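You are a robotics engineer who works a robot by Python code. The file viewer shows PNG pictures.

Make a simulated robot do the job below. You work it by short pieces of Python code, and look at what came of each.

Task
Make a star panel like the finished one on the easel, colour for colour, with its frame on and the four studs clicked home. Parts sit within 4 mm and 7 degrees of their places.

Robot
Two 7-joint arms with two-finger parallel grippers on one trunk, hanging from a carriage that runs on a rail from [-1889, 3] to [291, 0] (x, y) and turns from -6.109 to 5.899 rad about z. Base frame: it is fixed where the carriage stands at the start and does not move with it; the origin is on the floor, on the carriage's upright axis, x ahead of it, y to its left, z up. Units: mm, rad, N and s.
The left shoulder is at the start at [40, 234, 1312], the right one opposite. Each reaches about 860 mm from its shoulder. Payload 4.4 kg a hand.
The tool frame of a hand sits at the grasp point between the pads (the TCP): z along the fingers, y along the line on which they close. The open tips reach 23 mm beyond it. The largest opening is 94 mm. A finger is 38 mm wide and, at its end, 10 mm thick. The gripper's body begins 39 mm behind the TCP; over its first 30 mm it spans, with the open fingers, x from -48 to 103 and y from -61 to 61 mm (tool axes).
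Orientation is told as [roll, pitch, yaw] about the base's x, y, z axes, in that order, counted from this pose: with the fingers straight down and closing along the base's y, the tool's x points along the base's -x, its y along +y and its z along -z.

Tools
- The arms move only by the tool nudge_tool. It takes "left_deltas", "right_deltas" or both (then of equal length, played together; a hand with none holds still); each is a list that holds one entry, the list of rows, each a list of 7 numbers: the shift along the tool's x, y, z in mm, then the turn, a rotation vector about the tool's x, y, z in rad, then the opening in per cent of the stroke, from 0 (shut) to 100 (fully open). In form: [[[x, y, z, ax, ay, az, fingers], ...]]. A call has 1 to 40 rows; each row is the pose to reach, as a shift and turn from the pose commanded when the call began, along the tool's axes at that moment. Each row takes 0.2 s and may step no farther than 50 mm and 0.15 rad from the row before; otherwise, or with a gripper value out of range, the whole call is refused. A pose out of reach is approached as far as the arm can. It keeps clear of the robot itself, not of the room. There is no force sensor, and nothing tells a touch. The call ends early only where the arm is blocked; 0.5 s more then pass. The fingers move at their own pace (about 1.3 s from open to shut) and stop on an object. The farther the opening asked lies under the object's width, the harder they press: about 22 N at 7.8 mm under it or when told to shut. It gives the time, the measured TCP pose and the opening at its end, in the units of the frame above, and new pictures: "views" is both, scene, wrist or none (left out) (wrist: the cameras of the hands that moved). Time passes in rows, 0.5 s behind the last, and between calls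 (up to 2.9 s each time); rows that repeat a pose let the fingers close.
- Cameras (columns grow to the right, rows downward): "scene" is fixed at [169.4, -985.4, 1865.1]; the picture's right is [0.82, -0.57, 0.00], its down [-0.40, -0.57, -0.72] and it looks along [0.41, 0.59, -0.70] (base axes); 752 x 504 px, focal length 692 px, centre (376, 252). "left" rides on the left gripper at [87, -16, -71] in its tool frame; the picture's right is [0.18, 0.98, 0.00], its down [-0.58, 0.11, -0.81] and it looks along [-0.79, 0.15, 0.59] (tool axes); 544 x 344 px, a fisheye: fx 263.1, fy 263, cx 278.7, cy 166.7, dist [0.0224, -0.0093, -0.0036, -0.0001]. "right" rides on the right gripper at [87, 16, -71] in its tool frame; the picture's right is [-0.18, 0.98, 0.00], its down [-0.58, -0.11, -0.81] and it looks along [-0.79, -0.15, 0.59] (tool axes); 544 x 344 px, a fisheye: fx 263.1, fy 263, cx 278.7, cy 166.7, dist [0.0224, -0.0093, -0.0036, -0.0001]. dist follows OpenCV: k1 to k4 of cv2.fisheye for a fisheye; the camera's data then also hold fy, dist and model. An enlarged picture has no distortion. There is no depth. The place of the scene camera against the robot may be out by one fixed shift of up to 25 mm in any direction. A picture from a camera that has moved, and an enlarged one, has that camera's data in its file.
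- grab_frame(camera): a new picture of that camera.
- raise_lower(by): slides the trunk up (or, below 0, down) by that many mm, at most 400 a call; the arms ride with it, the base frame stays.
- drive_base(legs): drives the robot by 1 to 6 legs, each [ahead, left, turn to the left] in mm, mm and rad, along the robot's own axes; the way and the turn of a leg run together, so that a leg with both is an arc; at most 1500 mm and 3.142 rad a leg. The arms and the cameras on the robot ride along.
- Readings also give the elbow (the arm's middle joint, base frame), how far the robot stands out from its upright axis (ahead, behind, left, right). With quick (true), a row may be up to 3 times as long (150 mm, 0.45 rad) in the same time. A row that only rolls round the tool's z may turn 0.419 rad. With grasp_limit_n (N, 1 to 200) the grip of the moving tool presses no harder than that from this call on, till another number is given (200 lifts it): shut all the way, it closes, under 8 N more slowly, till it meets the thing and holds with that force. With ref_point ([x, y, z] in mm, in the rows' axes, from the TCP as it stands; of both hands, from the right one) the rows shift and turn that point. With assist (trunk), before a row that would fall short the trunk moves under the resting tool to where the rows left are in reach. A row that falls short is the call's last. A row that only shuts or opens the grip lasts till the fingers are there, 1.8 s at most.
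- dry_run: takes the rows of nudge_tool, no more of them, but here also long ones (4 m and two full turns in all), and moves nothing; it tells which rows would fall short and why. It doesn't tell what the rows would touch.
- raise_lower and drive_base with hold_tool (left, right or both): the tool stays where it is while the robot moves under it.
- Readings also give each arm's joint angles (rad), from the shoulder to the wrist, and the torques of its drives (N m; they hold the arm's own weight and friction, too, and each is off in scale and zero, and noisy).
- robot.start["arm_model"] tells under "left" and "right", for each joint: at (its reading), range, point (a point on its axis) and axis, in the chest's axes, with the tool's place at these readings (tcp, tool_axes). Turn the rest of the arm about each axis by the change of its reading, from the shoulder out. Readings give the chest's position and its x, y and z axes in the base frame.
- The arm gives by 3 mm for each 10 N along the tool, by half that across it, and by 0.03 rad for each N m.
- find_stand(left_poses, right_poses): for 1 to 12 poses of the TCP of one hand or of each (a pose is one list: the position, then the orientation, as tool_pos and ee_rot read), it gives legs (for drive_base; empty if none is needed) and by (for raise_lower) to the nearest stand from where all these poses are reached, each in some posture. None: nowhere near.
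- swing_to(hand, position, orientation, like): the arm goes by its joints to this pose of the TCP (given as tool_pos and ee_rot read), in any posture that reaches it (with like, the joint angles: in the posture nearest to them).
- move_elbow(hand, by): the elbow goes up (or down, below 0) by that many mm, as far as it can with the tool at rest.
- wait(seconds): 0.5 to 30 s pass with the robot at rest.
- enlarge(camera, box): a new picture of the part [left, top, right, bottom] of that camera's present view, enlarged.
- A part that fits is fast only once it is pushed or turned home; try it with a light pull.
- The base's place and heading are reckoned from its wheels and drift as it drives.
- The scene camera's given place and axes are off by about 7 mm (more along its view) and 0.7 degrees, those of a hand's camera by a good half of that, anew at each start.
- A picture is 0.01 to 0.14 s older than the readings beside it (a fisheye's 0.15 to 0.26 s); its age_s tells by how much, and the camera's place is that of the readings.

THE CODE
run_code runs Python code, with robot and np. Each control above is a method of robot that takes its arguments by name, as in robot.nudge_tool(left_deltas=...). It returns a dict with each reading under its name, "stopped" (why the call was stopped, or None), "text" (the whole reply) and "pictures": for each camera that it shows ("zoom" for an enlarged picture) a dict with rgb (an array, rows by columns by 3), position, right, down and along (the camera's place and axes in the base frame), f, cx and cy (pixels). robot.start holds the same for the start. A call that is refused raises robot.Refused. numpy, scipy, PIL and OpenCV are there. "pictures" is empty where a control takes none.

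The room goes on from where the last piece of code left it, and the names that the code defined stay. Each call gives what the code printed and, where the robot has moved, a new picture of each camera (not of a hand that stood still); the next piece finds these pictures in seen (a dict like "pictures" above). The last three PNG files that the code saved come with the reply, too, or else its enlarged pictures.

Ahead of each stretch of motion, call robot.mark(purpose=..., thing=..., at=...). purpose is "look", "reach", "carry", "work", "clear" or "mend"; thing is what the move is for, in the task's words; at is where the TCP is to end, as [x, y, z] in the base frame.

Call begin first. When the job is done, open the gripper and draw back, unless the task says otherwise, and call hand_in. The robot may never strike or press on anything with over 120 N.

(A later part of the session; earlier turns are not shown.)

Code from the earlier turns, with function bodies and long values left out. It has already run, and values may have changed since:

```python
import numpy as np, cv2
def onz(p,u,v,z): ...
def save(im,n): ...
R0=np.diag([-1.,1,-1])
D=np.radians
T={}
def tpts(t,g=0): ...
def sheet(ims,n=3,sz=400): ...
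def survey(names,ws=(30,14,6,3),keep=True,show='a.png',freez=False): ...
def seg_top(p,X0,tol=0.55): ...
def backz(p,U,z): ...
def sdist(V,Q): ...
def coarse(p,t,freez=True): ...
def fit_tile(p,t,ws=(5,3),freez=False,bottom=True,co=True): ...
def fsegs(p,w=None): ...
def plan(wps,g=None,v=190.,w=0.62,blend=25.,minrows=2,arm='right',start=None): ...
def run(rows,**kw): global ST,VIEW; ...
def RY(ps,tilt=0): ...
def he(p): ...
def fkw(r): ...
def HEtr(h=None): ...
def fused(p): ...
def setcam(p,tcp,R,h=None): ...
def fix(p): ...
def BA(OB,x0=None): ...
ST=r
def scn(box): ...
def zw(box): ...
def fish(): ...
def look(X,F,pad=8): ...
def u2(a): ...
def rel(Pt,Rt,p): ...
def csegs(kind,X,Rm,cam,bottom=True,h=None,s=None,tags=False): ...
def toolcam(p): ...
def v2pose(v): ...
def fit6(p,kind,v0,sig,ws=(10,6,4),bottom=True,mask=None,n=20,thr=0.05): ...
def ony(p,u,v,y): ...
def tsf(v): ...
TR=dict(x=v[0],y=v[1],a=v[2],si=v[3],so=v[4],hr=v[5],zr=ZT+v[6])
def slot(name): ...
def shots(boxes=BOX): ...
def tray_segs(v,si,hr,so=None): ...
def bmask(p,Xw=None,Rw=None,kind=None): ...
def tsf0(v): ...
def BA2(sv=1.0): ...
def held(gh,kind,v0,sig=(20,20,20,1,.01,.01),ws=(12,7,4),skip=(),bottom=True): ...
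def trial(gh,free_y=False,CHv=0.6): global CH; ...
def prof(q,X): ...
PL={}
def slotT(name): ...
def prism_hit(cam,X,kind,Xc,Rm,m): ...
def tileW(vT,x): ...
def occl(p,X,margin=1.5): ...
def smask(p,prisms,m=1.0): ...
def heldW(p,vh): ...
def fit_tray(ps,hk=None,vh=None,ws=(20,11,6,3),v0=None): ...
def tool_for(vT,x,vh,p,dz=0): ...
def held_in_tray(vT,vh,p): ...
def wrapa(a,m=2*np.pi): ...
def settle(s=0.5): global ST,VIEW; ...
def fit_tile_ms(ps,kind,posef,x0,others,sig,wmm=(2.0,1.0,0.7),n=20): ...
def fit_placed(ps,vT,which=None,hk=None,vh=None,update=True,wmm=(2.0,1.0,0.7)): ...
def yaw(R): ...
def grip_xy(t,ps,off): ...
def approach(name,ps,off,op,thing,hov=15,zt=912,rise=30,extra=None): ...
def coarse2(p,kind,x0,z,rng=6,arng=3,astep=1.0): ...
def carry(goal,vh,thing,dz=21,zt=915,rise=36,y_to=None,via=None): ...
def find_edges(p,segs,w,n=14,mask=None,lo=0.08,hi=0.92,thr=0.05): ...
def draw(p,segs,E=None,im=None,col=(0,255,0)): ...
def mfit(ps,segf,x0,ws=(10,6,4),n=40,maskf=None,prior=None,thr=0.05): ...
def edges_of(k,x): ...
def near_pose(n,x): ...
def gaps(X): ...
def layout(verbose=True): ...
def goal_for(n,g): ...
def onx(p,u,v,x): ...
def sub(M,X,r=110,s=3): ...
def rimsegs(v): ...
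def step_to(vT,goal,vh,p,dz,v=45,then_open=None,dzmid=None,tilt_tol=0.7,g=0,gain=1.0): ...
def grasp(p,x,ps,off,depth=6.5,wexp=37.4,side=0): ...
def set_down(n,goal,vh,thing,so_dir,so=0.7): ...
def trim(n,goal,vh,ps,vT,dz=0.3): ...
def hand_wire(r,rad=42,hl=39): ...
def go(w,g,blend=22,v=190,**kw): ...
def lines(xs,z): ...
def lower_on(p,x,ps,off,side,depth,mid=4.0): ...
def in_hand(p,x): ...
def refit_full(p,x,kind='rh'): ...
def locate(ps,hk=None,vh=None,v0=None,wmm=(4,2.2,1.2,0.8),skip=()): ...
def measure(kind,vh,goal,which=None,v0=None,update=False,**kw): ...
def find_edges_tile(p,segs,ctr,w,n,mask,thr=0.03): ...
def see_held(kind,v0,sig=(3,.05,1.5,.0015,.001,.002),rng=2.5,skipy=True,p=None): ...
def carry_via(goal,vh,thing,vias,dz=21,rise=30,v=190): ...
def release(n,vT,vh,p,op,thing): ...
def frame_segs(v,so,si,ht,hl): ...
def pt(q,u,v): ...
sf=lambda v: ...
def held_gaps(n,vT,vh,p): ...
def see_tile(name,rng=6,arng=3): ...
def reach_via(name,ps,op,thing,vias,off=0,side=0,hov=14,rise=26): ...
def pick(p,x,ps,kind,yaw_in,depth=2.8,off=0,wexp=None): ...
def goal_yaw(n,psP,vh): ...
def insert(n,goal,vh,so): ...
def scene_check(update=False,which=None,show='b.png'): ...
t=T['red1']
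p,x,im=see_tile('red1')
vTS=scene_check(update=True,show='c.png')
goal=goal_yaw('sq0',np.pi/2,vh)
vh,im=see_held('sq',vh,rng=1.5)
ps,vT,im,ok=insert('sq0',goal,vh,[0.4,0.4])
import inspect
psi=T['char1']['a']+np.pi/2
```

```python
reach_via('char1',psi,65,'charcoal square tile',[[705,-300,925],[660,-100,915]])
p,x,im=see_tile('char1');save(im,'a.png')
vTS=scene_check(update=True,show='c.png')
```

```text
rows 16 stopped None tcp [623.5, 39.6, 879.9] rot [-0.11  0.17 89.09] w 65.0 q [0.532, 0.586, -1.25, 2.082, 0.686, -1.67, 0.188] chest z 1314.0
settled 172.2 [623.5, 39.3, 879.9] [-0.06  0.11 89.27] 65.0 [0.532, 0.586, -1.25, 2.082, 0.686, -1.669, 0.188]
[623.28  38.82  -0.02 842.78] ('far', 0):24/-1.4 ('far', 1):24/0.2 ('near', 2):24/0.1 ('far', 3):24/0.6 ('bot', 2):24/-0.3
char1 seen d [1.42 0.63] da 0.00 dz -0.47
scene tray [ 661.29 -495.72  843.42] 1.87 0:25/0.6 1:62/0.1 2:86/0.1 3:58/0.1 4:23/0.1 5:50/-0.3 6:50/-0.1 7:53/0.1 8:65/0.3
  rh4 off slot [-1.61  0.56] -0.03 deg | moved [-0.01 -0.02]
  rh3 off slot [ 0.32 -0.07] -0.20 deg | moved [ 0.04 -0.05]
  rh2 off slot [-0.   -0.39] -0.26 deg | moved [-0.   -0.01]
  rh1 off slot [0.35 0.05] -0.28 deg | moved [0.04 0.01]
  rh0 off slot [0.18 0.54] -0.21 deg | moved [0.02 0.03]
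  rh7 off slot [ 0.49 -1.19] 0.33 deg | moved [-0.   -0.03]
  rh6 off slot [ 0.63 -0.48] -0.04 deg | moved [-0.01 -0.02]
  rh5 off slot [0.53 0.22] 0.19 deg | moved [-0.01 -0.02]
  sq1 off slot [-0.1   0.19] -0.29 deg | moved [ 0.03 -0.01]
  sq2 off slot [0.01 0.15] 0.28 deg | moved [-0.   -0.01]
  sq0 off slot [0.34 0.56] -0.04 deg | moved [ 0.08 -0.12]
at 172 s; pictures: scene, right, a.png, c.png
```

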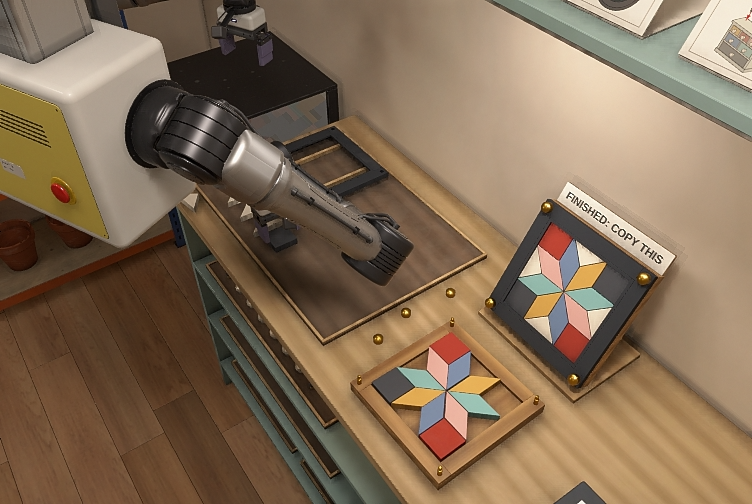

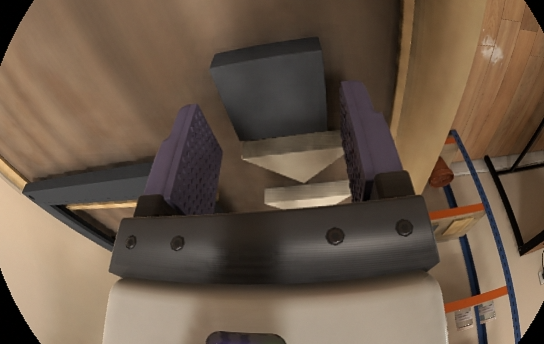

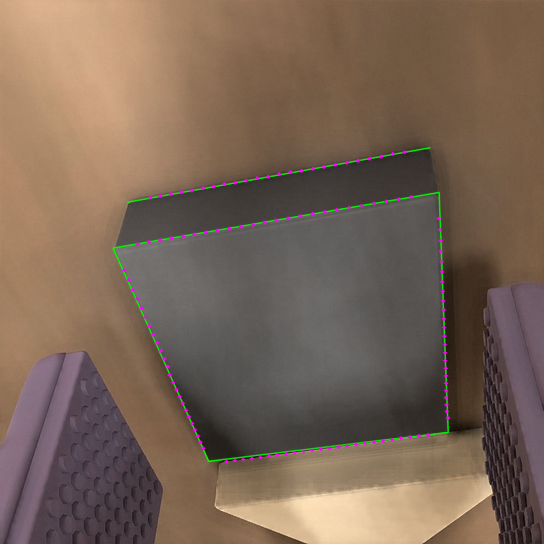

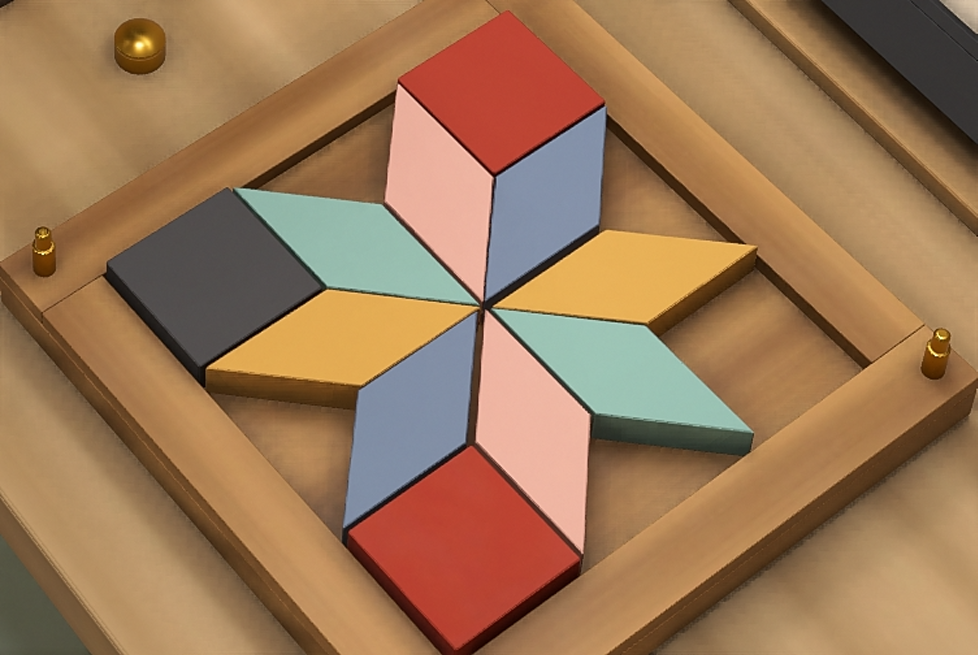

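```python
psi=x[2]+np.pi/2
vh,im=pick(p,x,psi,'sq',0,depth=2.5);save(im,'a.png')
goal=goal_yaw('sq3',D(90),vh);print(goal[:2],np.degrees(goal[2]))
```

```text
rows 4 stopped None tcp [621.7, 39.9, 863.1] rot [-0.11 -0.06 88.75] w 53.9 q [0.513, 0.579, -1.262, 2.042, 0.66, -1.63, 0.182] chest z 1313.9
held [ -0.22   0.   -19.8 ] [ 0.   -0.    0.01] near1:24/0.07 far2:24/0.01 far3:24/-0.01 bot1:24/-0.05
depth 3.0
min gap of free slots 0.49 {'sq3': 0.49, 'tr0': 1.2, 'tr1': 1.12, 'tr2': 0.64, 'tr3': 0.98}
sq3 aim off slot [ 0.39 -0.63] 0.1
[ 68.35 -68.59] 90.09941671069433
at 174 s; pictures: scene, right, a.png
```

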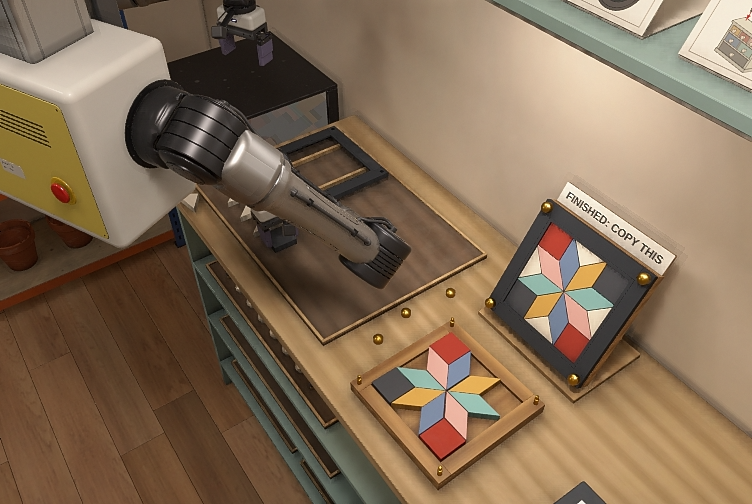

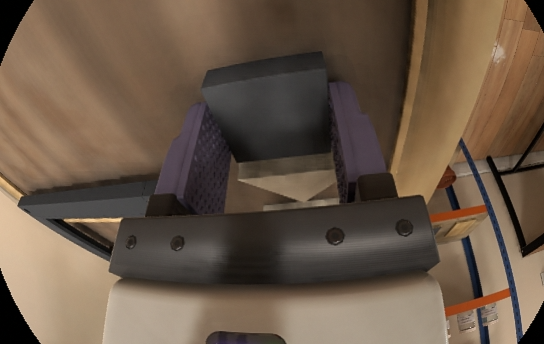

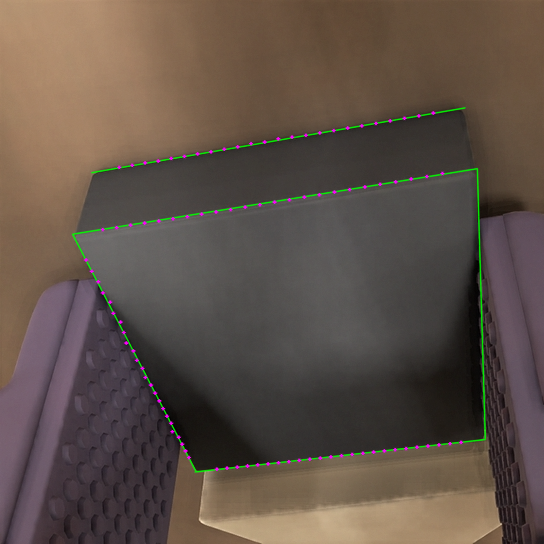

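```python
g2=goal+np.r_[1.2,-1.2,0]
carry_via(g2,vh,'charcoal square tile',[[655,-100,915],[705,-400,920]],dz=22)
vh,im0=see_held('sq',vh)
ps,vT,im=measure('sq',vh,goal,which=['rh7','rh6']);held_gaps('sq3',vT,vh,ps[0]);save(im,'b.png')
```

```text
rows 20 stopped None tcp [734.2, -563.3, 896.0] rot [ 0.11  0.34 92.19] w 53.9 q [0.255, 1.738, -1.412, 1.55, 1.984, -0.456, -1.593] chest z 1312.4
settled 179.4 [734.0, -563.3, 896.2] [ 0.11  0.34 92.19] 53.9 [0.255, 1.738, -1.412, 1.55, 1.984, -0.456, -1.592]
held [ -0.04  -0.   -19.98] [ 0.01 -0.    0.02] near1:24/0.02 far2:24/-0.03 far3:24/0.02 bot1:24/-0.00
loc [ 659.88 -493.3   845.89] 2.01 rim:177/0.03 rh6:41/0.06 rh4:86/0.04 rh3:45/0.06 rh5:80/0.04 sq2:65/0.02 rh0:13/0.01 rh7:7/0.02 rh2:3/0.07 sq1:3/0.05
  rh7 off slot [ 0.6  -1.13] 0.25 deg | moved [0.12 0.07] 2:6/-0.02 3:5/0.00 WEAK
  rh6 off slot [ 0.79 -0.72] 0.17 deg | moved [ 0.16 -0.23] 0:30/0.00 1:39/0.04 WEAK
held err [ 2.76 -4.57] 0.02 deg height 22.02 tilt [0.05 0.24]
gaps {'rh6': [3.5, 3.7], 'rh7': [5.3, 5.1], 'rim[ 0. -1.]': [-4.0, -3.9], 'rim[ 1. -0.]': [-2.0, -1.9]}
at 179 s; pictures: scene, right, b.png
```

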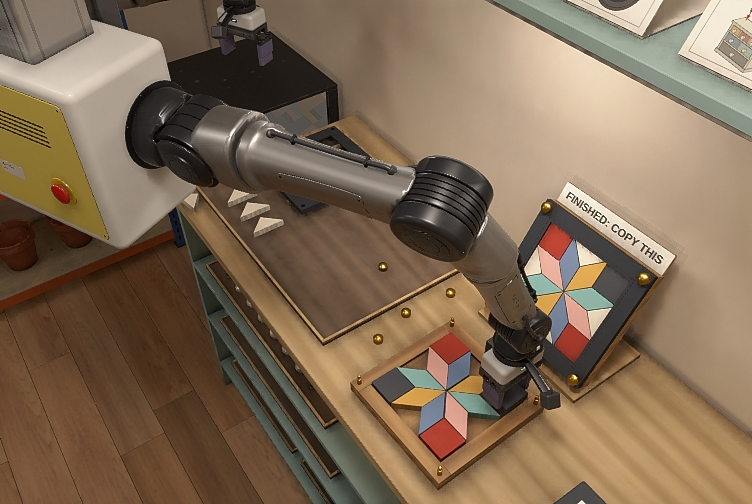

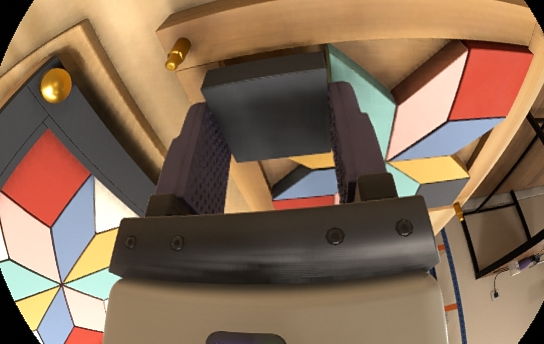

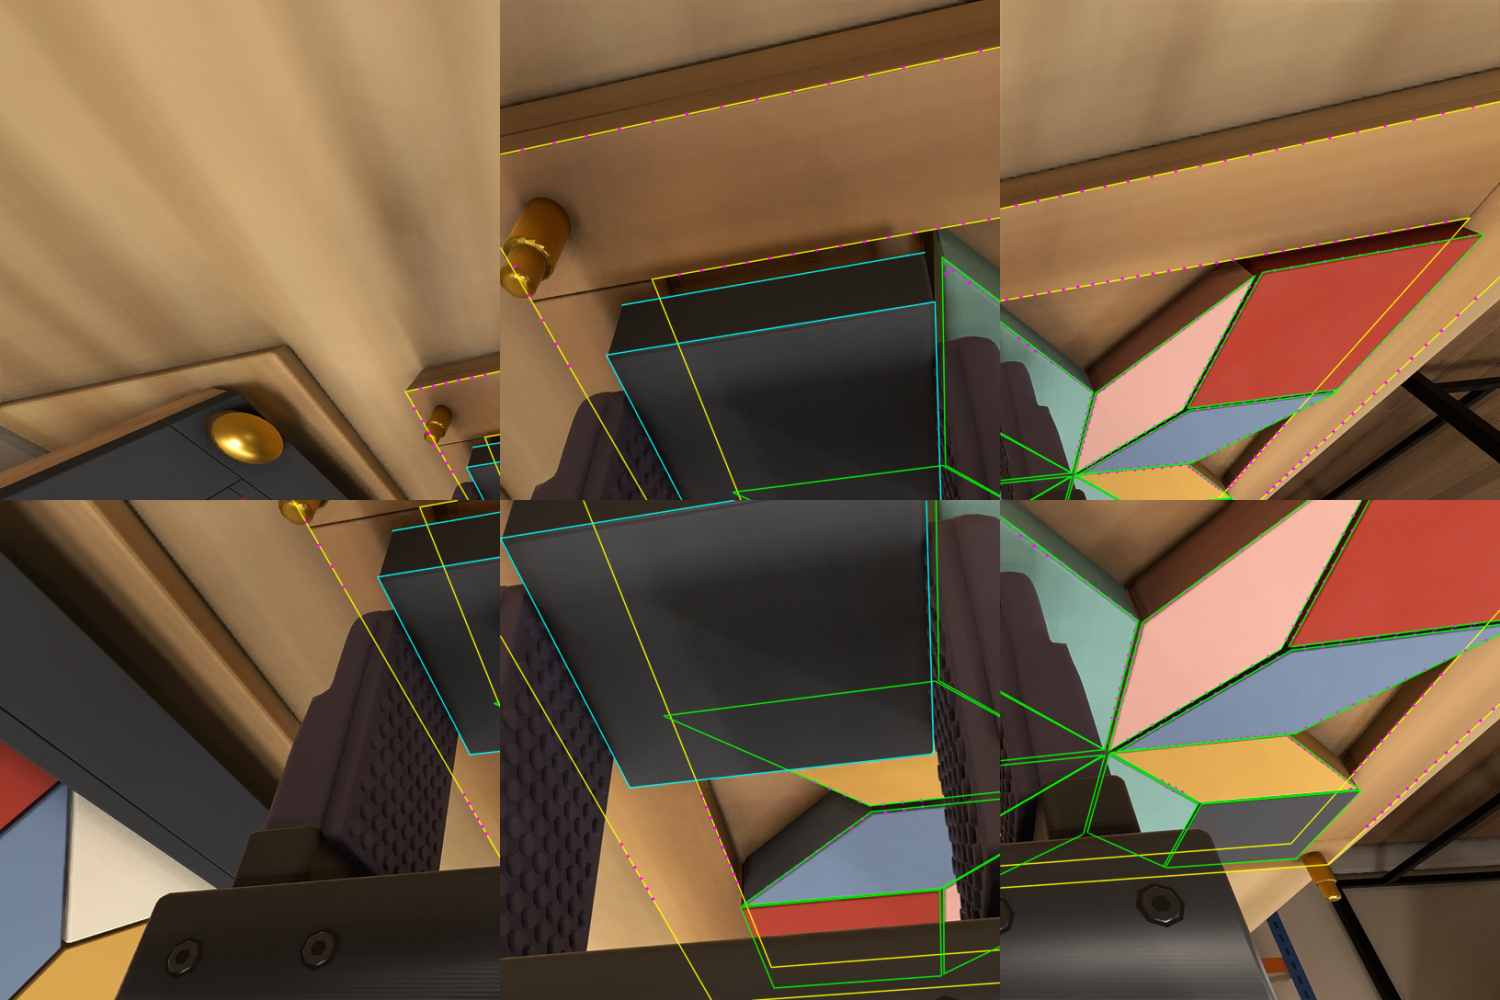

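```python
step_to(vT,goal+np.r_[0.6,-0.8,0],vh,ps[0],11.0,v=35,dzmid=17.5);settle()
ps,vT,im=measure('sq',vh,goal,v0=vT);mg,dz=held_gaps('sq3',vT,vh,ps[0]);save(im,'b.png')
```

```text
rows 4 stopped None tcp [731.3, -559.1, 884.1] rot [ 0.23  0.34 92.19] w 53.9 q [0.244, 1.716, -1.412, 1.545, 1.957, -0.442, -1.566] chest z 1312.4
settled 181.0 [731.3, -559.2, 884.2] [ 0.23  0.34 92.19] 53.9 [0.244, 1.716, -1.41, 1.545, 1.957, -0.442, -1.566]
loc [ 659.61 -493.63  845.66] 2.03 rim:143/0.03 rh6:34/0.07 rh4:81/0.03 rh3:35/0.05 rh5:77/0.04 sq2:61/0.01 rh0:8/0.03 rh7:10/0.01 sq1:4/0.08
held err [ 0.89 -0.25] 0.05 deg height 10.82 tilt [0.16 0.26]
gaps {'rh6': [1.6, 1.8], 'rh7': [0.9, 0.8], 'rim[ 0. -1.]': [0.3, 0.4], 'rim[ 1. -0.]': [-0.1, 0.0]}
at 181 s; pictures: scene, right, b.png
```

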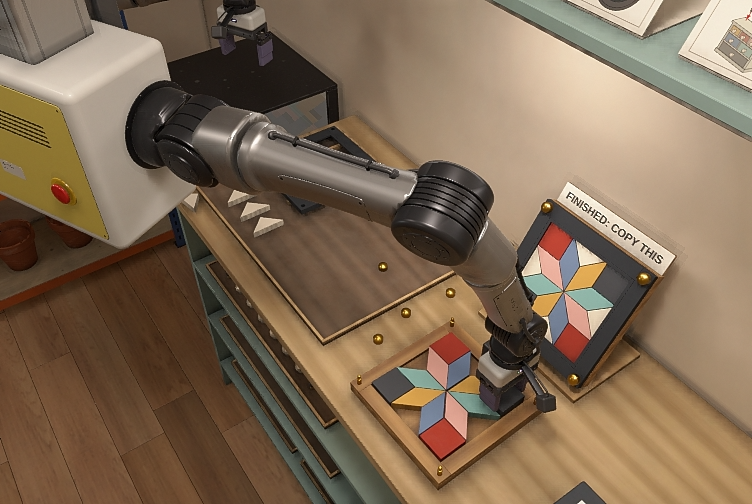

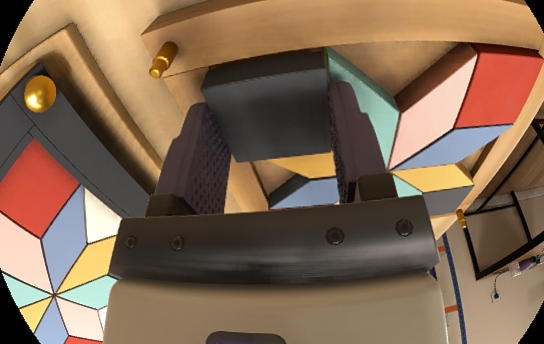

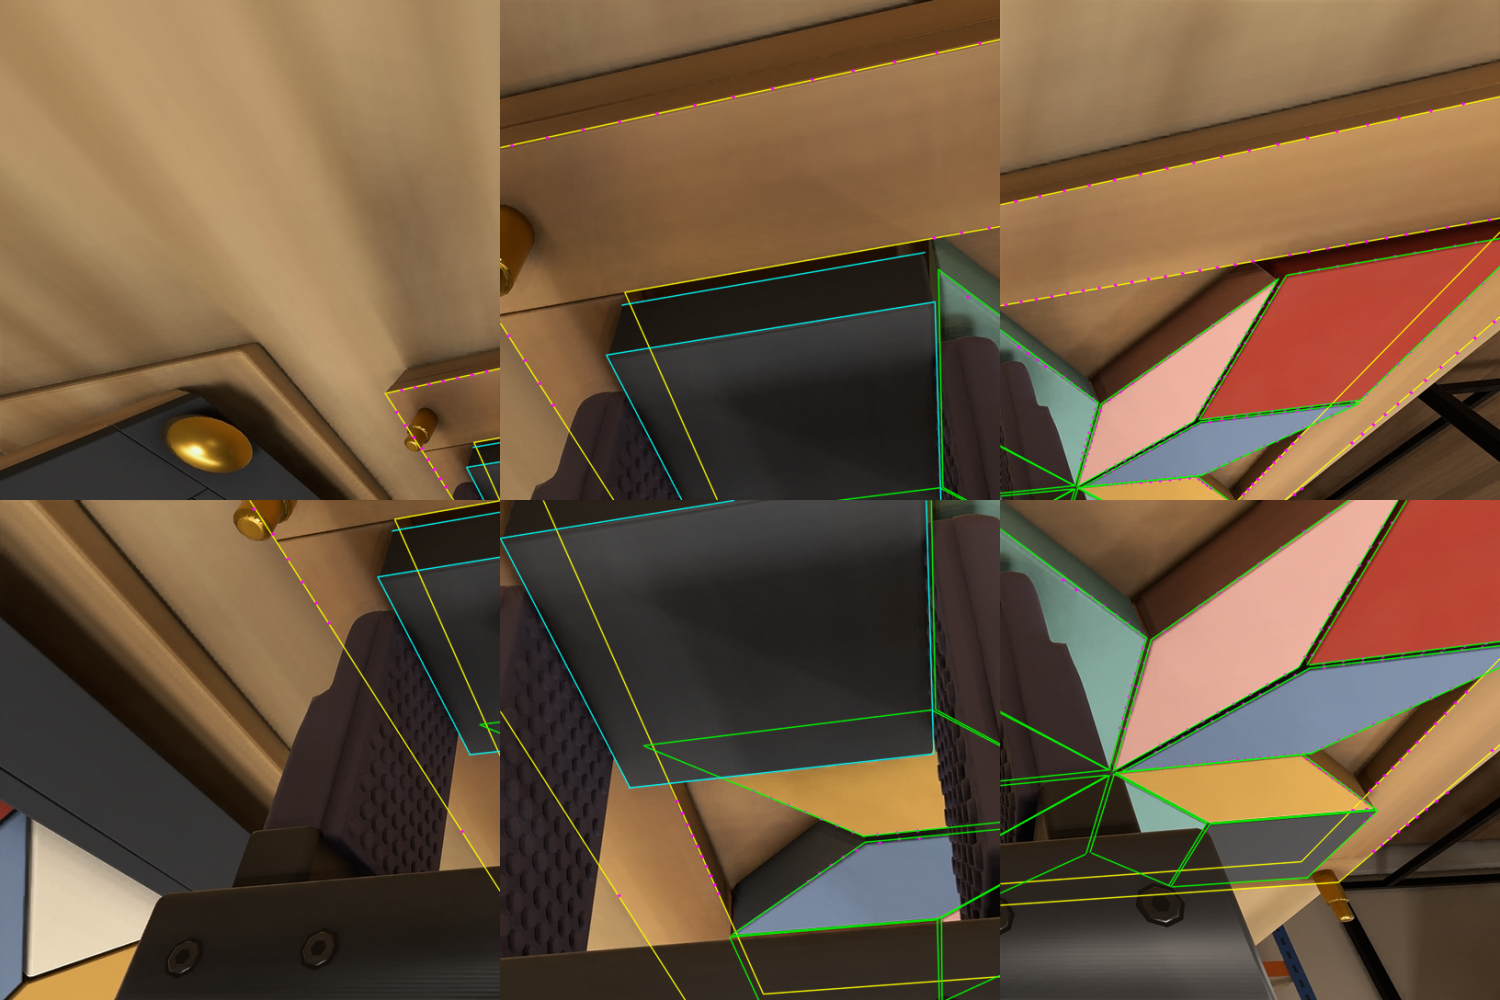

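```python
dzr=22.8+vh[2]+2.2
step_to(vT,goal+np.r_[-0.2,0.4,0],vh,ps[0],dzr,v=25,dzmid=dz-1.0);settle()
ps,vT,im=measure('sq',vh,goal,v0=vT);mg,dz=held_gaps('sq3',vT,vh,ps[0]);save(im,'b.png');print(dzr)
vh2,_=see_held('sq',vh)
```

```text
rows 4 stopped None tcp [731.2, -558.3, 878.7] rot [ 0.11  0.34 92.19] w 53.9 q [0.241, 1.703, -1.414, 1.538, 1.95, -0.433, -1.559] chest z 1312.4
settled 182.5 [731.2, -558.3, 878.8] [ 0.23  0.34 92.19] 53.9 [0.239, 1.703, -1.412, 1.539, 1.95, -0.433, -1.559]
loc [ 661.07 -493.32  845.55] 2.06 rim:133/0.04 rh6:34/0.07 rh4:75/0.05 rh3:26/0.06 rh5:76/0.03 sq2:58/0.02 rh0:7/0.04 rh7:13/0.09 sq1:4/0.09
held err [-0.25  0.88] 0.03 deg height 5.37 tilt [0.14 0.28]
gaps {'rh6': [0.5, 0.7], 'rh7': [-0.2, -0.4], 'rim[ 0. -1.]': [1.4, 1.5], 'rim[ 1. -0.]': [1.0, 1.1]}
5.019566505080683
held [ -0.24  -0.   -19.82] [ 0.01 -0.    0.04] near1:24/0.14 far2:23/0.01 far3:24/0.01 bot1:24/-0.42
at 183 s; pictures: scene, right, b.png
```

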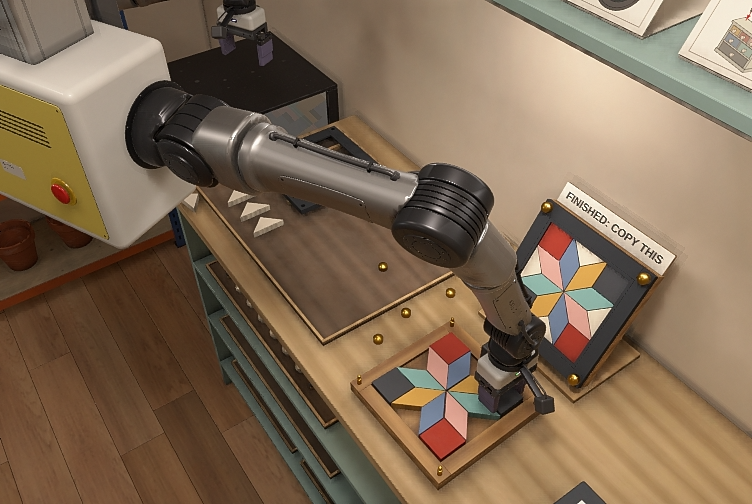

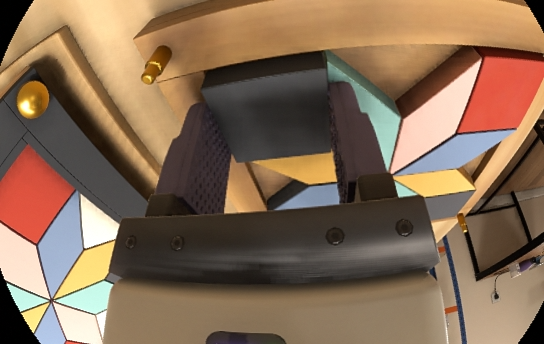

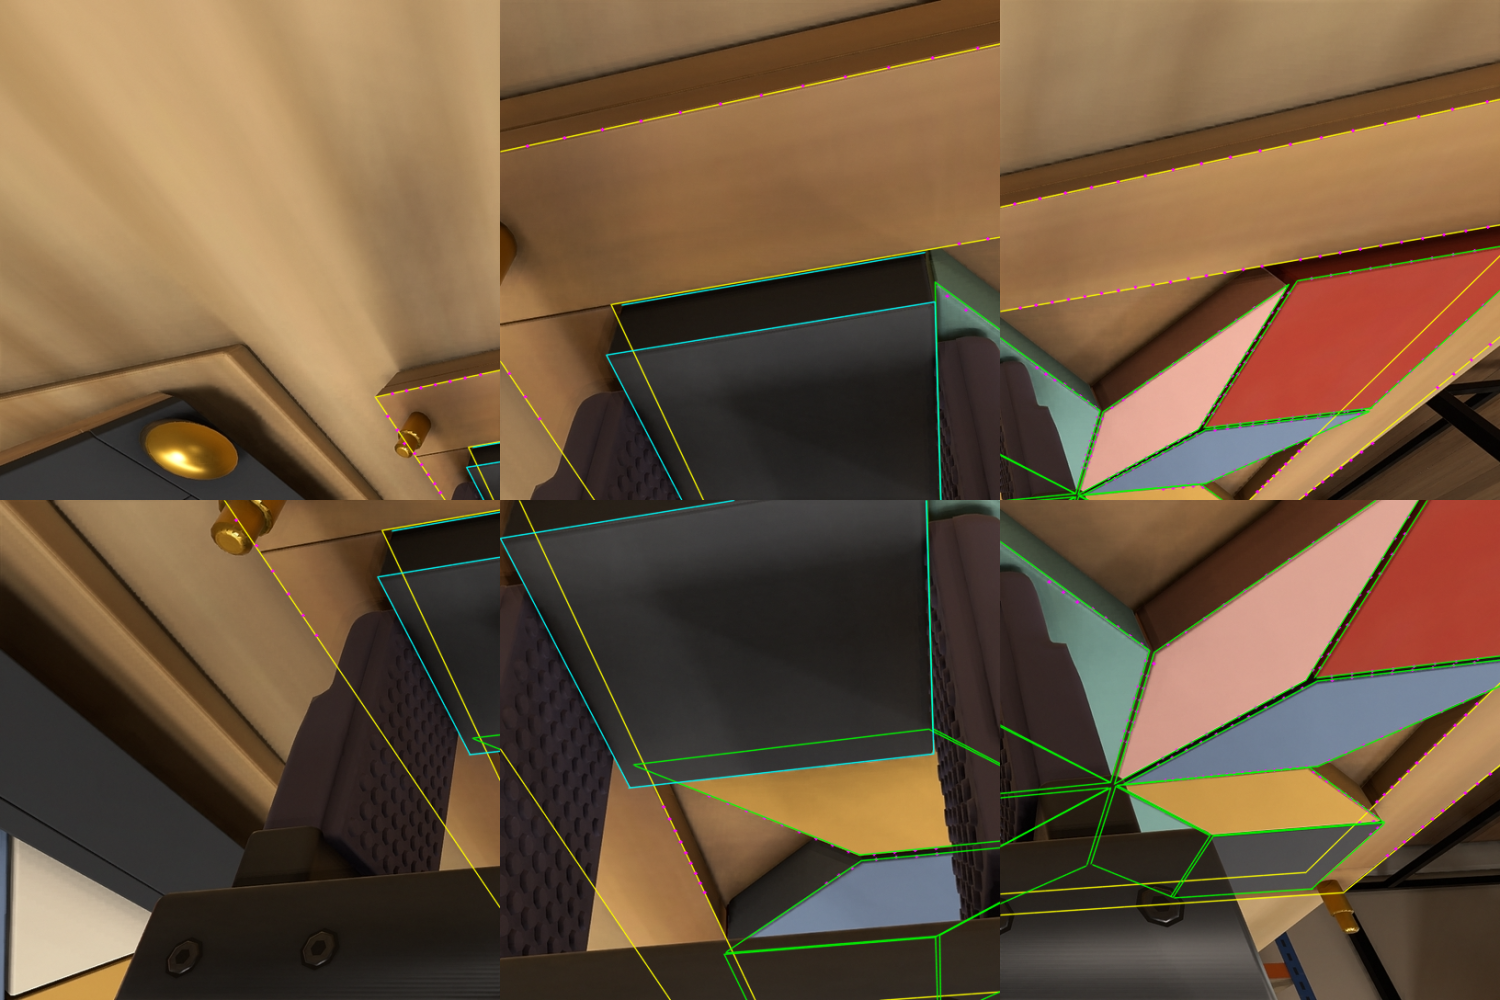

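```python
release('sq3',vT,vh,ps[0],65,'charcoal square tile')
print({k:v for k,v in ST.items() if k not in('pictures','text')})
```

```text
rows 1 stopped None tcp [731.2, -558.3, 878.7] rot [ 0.23  0.34 92.19] w 64.8 q [0.239, 1.703, -1.414, 1.539, 1.95, -0.433, -1.559] chest z 1312.4
{'stopped': None, 'clock': 183.3, 'left_tool_pos': [738.1, 339.2, 1132.0], 'left_ee_rot': [0.001, 0.001, 0.442], 'left_gripper_width': 93.7, 'left_joint angles': [1.381, 0.501, -1.347, 1.63, 1.412, -1.71, 1.1], 'left_joint torques': [17.72, 1.22, 9.29, 1.3, -0.34, -0.04, 0.07], 'left_elbow': [462.0, 514.6, 1251.9], 'right_tool_pos': [731.2, -558.3, 878.7], 'right_ee_rot': [0.004, 0.006, 1.609], 'right_gripper_width': 64.8, 'right_joint angles': [0.239, 1.703, -1.414, 1.539, 1.95, -0.433, -1.559], 'right_joint torques': [2.0, 21.86, 3.44, -2.3, -0.04, 0.05, 0.11], 'right_elbow': [579.6, -533.6, 1329.0], "right joints allow a turn about the tool's z of": [5.236, -1.396], 'trunk travel left (down, up)': [-529.0, 241.0], 'robot x, y, heading': [287.3, 1.2, 0.441], 'stands out': [604.0, 94.0, 462.0, 796.0], 'chest position': [286.5, -1.1, 1312.4], 'chest axes': [[0.9043, 0.4269, 0.0], [-0.4269, 0.9043, 0.0], [0.0, 0.0, 1.0]]}
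at 183 s; pictures: scene, right
```

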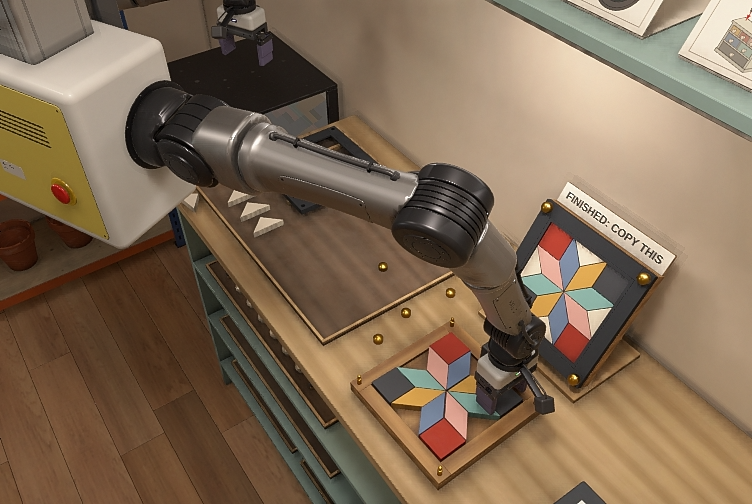

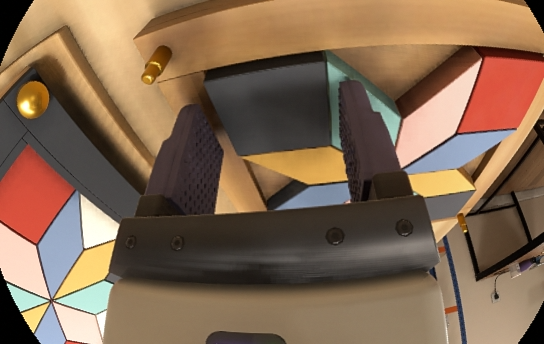

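```python
psi=T['tri4']['a']+np.pi/2
reach_via('tri4',psi,48,'cream triangle tile',[[705,-380,925],[665,-100,920],[585,170,900]])
p,x,im=see_tile('tri4');save(im,'a.png')
vTS=scene_check(update=True,show='c.png')
```

```text
rows 27 stopped None tcp [518.9, 287.8, 875.7] rot [ -0.06  -0.06 100.32] w 48.0 q [0.627, -0.124, -1.351, 1.463, 0.588, -1.709, 0.093] chest z 1311.9
settled 189.6 [519.0, 287.6, 875.9] [ -0.17  -0.06 100.32] 48.0 [0.627, -0.124, -1.351, 1.466, 0.588, -1.709, 0.093]
[520.56 287.35   0.18 835.4 ] ('far', 0):24/0.0 ('far', 1):24/-0.0 ('near', 2):24/-0.1 ('bot', 2):24/0.1
tri4 seen d [ 0.44 -0.07] da -0.09 dz 0.44
scene tray [ 661.29 -495.69  843.42] 1.87 0:27/0.7 1:64/0.2 2:86/0.2 3:42/0.1 4:25/0.2 5:36/-0.4 6:51/-0.1 7:53/0.1 8:65/0.3
  rh4 off slot [-1.64  0.54] -0.05 deg | moved [-0.03 -0.03]
  rh3 off slot [ 0.32 -0.09] -0.19 deg | moved [ 0.   -0.02]
  rh2 off slot [ 0.01 -0.42] -0.26 deg | moved [ 0.01 -0.03]
  rh1 off slot [0.36 0.03] -0.28 deg | moved [ 0.01 -0.03]
  rh0 off slot [0.2  0.52] -0.22 deg | moved [ 0.02 -0.03]
  rh7 off slot [ 0.41 -0.67] 0.36 deg | moved [-0.07  0.53]
  rh6 off slot [ 0.69 -0.54] -0.05 deg | moved [ 0.06 -0.06]
  rh5 off slot [0.53 0.19] 0.19 deg | moved [ 0.   -0.03]
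  sq1 off slot [-0.07  0.16] -0.30 deg | moved [ 0.02 -0.02]
  sq2 off slot [0.01 0.12] 0.27 deg | moved [-0.   -0.02]
  sq0 off slot [0.35 0.53] -0.04 deg | moved [ 0.01 -0.03]
  sq3 off slot [0.31 0.46] 0.43 deg | moved [0.17 0.21]
at 190 s; pictures: scene, right, a.png, c.png
```

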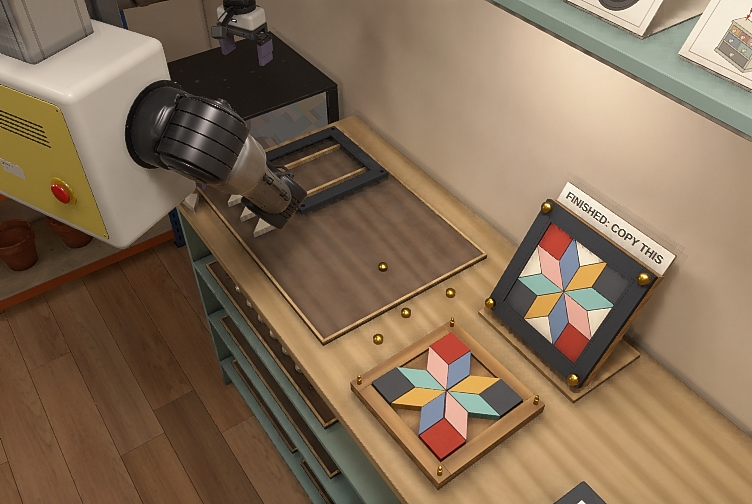

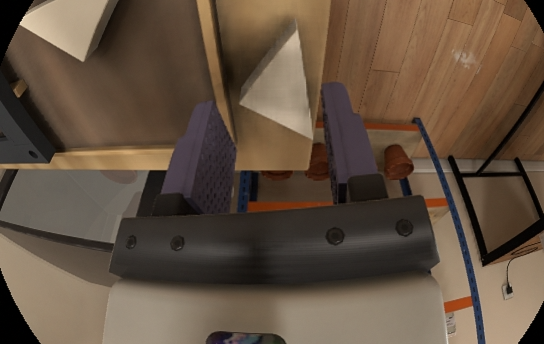

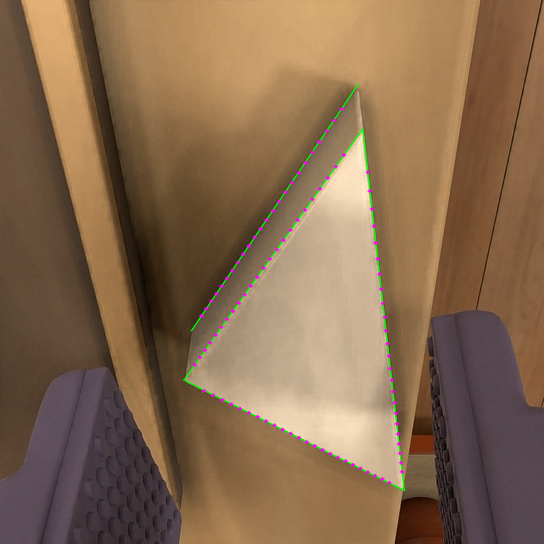

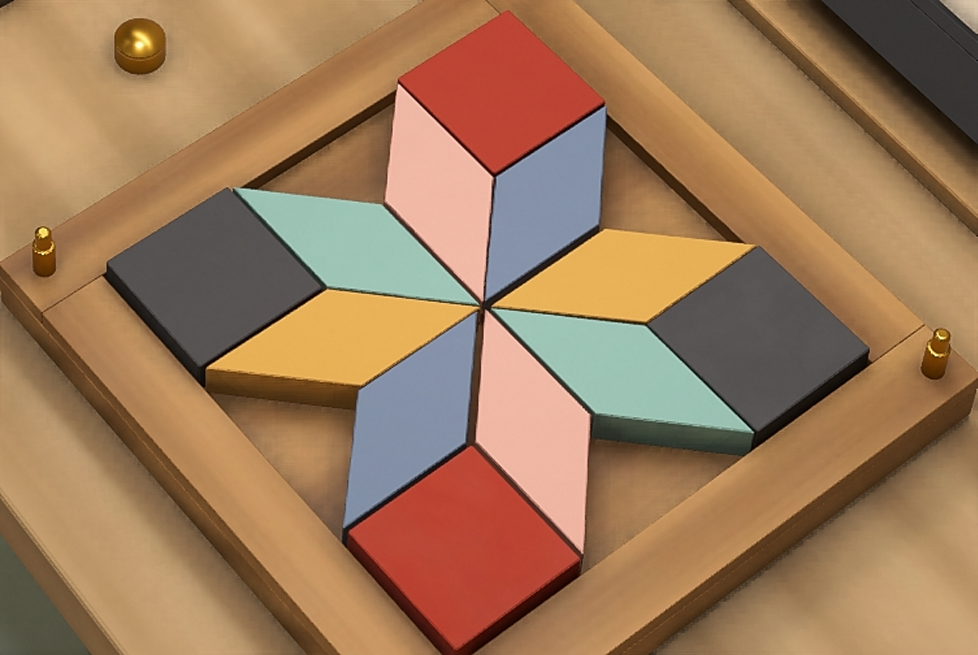

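```python
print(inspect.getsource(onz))
for uv in [(69,10),(110,190),(150,360)]:
    print('top outer',[onz(p,np.array(uv,float),z).round(1) for z in (831,832,833)])
for uv in [(24,10),(70,190),(113,360)]:
    print('top inner',[onz(p,np.array(uv,float),z).round(1) for z in (832,)])
for uv in [(91,10),(125,190),(160,360)]:
    print('bottom outer',[onz(p,np.array(uv,float),z).round(1) for z in (x[3]-15.9,)])
print('apex',x[:2]+19.25*u2(x[2]))
save(cv2.resize(p['rgb'][100:544,0:300],None,fx=2.4,fy=2.4,interpolation=cv2.INTER_CUBIC),'a.png')
```

```text
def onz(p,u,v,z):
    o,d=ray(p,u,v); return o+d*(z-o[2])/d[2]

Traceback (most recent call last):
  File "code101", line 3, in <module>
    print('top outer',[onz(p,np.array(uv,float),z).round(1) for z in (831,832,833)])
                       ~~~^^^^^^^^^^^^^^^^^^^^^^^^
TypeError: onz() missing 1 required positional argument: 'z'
at 190 s; pictures: none, as the robot has not moved
```

```python
for uv in [(69,10),(110,190),(150,360)]:
    print('top outer',[onz(p,*uv,z).round(1) for z in (831,832,833)])
for uv in [(24,10),(70,190),(113,360)]:
    print('top inner',[onz(p,*uv,z).round(1) for z in (832,)])
for uv in [(91,10),(125,190),(160,360)]:
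    print('bottom outer',[onz(p,*uv,z).round(1) for z in (x[3]-15.9,)])
print('apex',x[:2]+19.25*u2(x[2]))
im=p['rgb'].copy()
draw(p,[(np.array([548.5,220,832.]),np.array([548.5,325,832.])),(np.array([548.5,220,819.5]),np.array([548.5,325,819.5]))],im=im)
save(cv2.resize(im[0:544,0:300],None,fx=2.,fy=2.,interpolation=cv2.INTER_CUBIC),'a.png')
```

```text
top outer [array([547.4, 233. , 831. ]), array([547.2, 232.7, 832. ]), array([546.9, 232.4, 833. ])]
top outer [array([547. , 256.6, 831. ]), array([546.7, 256.1, 832. ]), array([546.5, 255.6, 833. ])]
top outer [array([546.1, 289.2, 831. ]), array([545.9, 288.4, 832. ]), array([545.6, 287.6, 833. ])]
top inner [array([553. , 232.7, 832. ])]
top inner [array([552.9, 256.1, 832. ])]
top inner [array([552.9, 288.4, 832. ])]
bottom outer [array([547.3, 236.6, 819.5])]
bottom outer [array([547.4, 262.6, 819.5])]
bottom outer [array([547. , 298.4, 819.5])]
apex [539.5  290.83]
at 190 s; pictures: a.png
```

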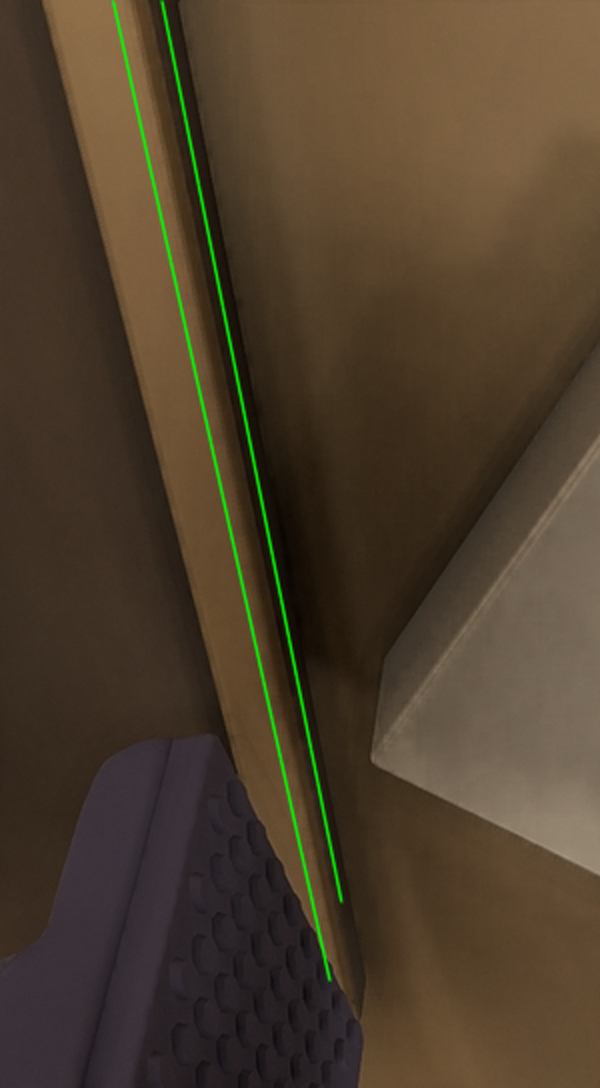

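```python
psi=x[2]+np.pi/2
T['tri4'].update(x=x[0],y=x[1],a=x[2],z=x[3])
lower_on(p,x,psi,0,0,1.5,mid=0)
p,x,im=see_tile('tri4',rng=3,arng=2);save(im,'a.png');in_hand(p,x);print(ST['right_joint torques'])
```

```text
rows 6 stopped None tcp [522.2, 287.5, 857.3] rot [ -0.17  -0.17 100.32] w 48.0 q [0.614, -0.126, -1.361, 1.414, 0.576, -1.658, 0.072] chest z 1311.9
settled 191.5 [522.0, 287.1, 856.8] [ -0.17  -0.06 100.32] 48.0 [0.614, -0.124, -1.361, 1.414, 0.574, -1.658, 0.072]
[521.36 287.72   0.18 835.04] ('far', 0):24/0.0 ('far', 1):23/-0.0 ('near', 2):24/-0.1 ('bot', 2):24/0.1
tri4 seen d [0.8  0.37] da 0.07 dz -0.36
tile in hand axes [  1.     0.88 -21.18] depth 1.62 yaw -89.9
[12.19, -9.68, 4.87, 6.72, -0.01, 0.02, 0.08]
at 192 s; pictures: scene, right, a.png
```

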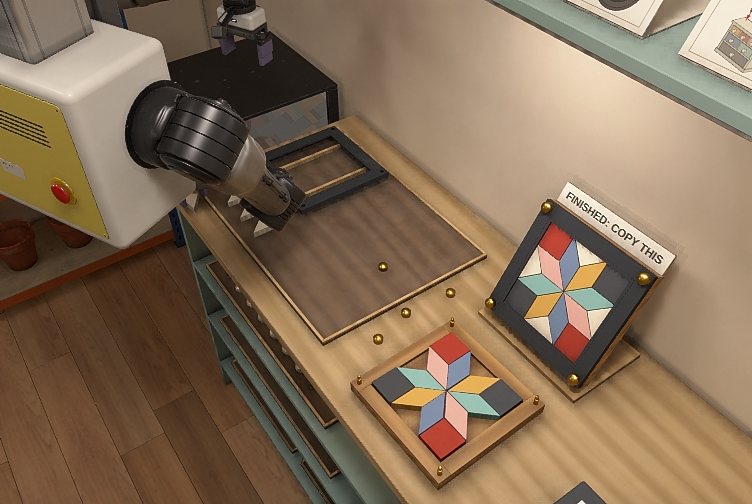

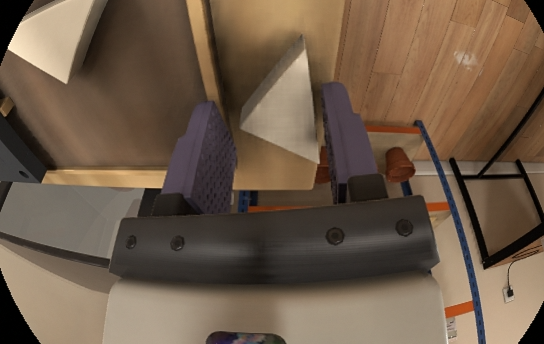

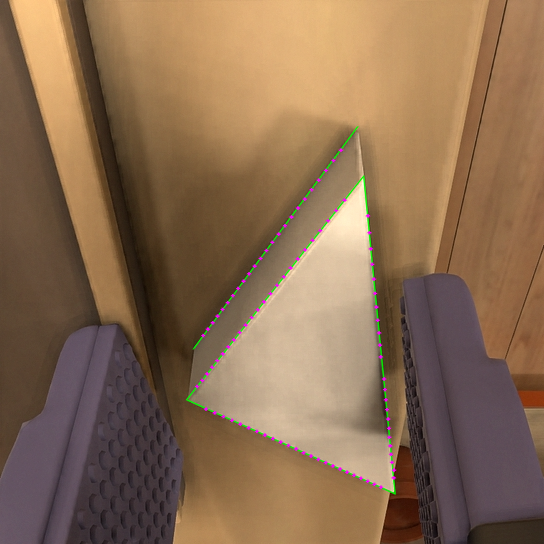

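```python
run([[0,0,0,0,0,0,0]]);settle()
vh,im=see_held('tr',[1.0,0,-21.2,-np.pi/2,0,0]);save(im,'a.png');print('depth %.1f'%(22.8+vh[2]))
```

```text
rows 1 stopped None tcp [522.0, 287.1, 856.9] rot [ -0.06  -0.17 100.32] w 37.2 q [0.614, -0.124, -1.361, 1.415, 0.574, -1.658, 0.072] chest z 1311.9
settled 193.1 [522.0, 287.1, 856.9] [ -0.06  -0.17 100.32] 37.2 [0.614, -0.124, -1.361, 1.415, 0.574, -1.658, 0.072]
held [  0.69  -0.   -20.88] [-90.01   0.     0.  ] far0:24/-0.03 near2:23/-0.01 bot2:24/-0.01
depth 1.9
at 193 s; pictures: scene, right, a.png
```

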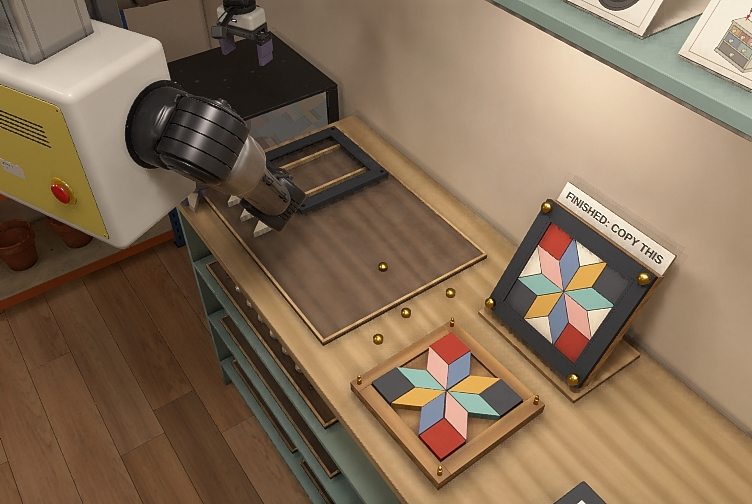

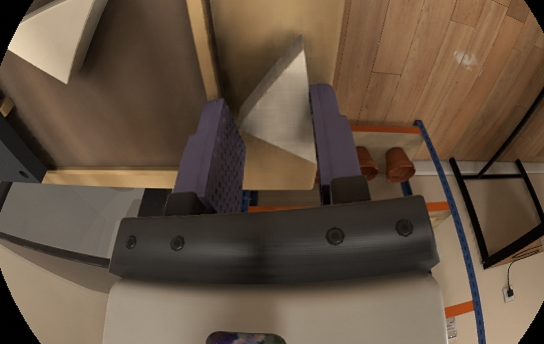

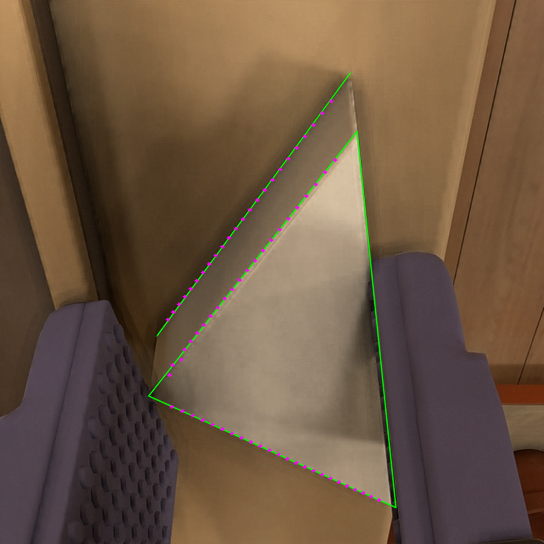

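```python
vh,im=see_held('tr',vh,sig=(3,.6,1.5,.0015,.001,.002),skipy=False);save(im,'a.png')
goal=goal_yaw('tr2',D(90),vh);print(goal[:2],np.degrees(goal[2]))
carry_via(goal+np.r_[-1.5,0,0],vh,'cream triangle tile',[[585,170,905],[645,-80,915],[640,-290,920]],dz=22,rise=35)
vh,im0=see_held('tr',vh,sig=(3,.6,1.5,.0015,.001,.002),skipy=False);save(im0,'a.png')
ps,vT,im=measure('tr',vh,goal,which=['rh3','rh4']);held_gaps('tr2',vT,vh,ps[0]);save(im,'b.png')
```

```text
held [  0.72  -0.02 -20.83] [-90.03   0.     0.  ] far0:24/-0.01 far1:21/0.03 near2:24/-0.01 bot2:24/-0.01
min gap of free slots 0.63 {'tr0': 1.08, 'tr1': 1.14, 'tr2': 0.63, 'tr3': 0.97}
tr2 aim off slot [-0.55  1.24] -0.05
[-76.86   1.24] -0.05250734103035652
rows 25 stopped None tcp [584.6, -492.7, 896.0] rot [ 0.34 -0.06 92.02] w 37.2 q [0.098, 1.84, -1.588, 2.028, 0.435, -0.204, -0.024] chest z 1312.0
settled 199.1 [584.1, -494.6, 894.5] [ 0.34  0.06 92.02] 37.2 [0.098, 1.838, -1.588, 2.025, 0.435, -0.204, -0.024]
held [  0.49   0.01 -20.65] [-90.03   0.01   0.  ] far0:24/-0.02 far1:16/-0.02 near2:24/0.00 bot2:24/-0.00
loc [ 660.98 -494.16  844.89] 2.10 rim:83/0.04 rh4:76/0.03 rh3:23/0.07 rh7:52/0.07 rh6:61/0.02 rh5:66/0.04 sq2:44/0.07 sq3:40/0.09 rh2:18/0.08 rh1:28/0.01 rh0:48/0.02 sq0:39/0.04 sq1:17/0.03
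  rh3 off slot [ 0.72 -0.15] -0.71 deg | moved [ 0.4  -0.06] 1:23/0.34 2:13/0.00 3:3/0.01 WEAK
  rh4 off slot [-1.59  0.62] -0.04 deg | moved [0.05 0.08] 0:26/0.10 1:27/0.06 2:27/0.14 3:44/0.01 
held err [-0.17  1.28] -0.05 deg height 20.46 tilt [0.03 0.27]
gaps {'rh3': [-0.0, 0.0], 'rh4': [1.8, 1.8], 'rim[-1.  0.]': [0.6, 0.4]}
at 199 s; pictures: scene, right, a.png, b.png
```

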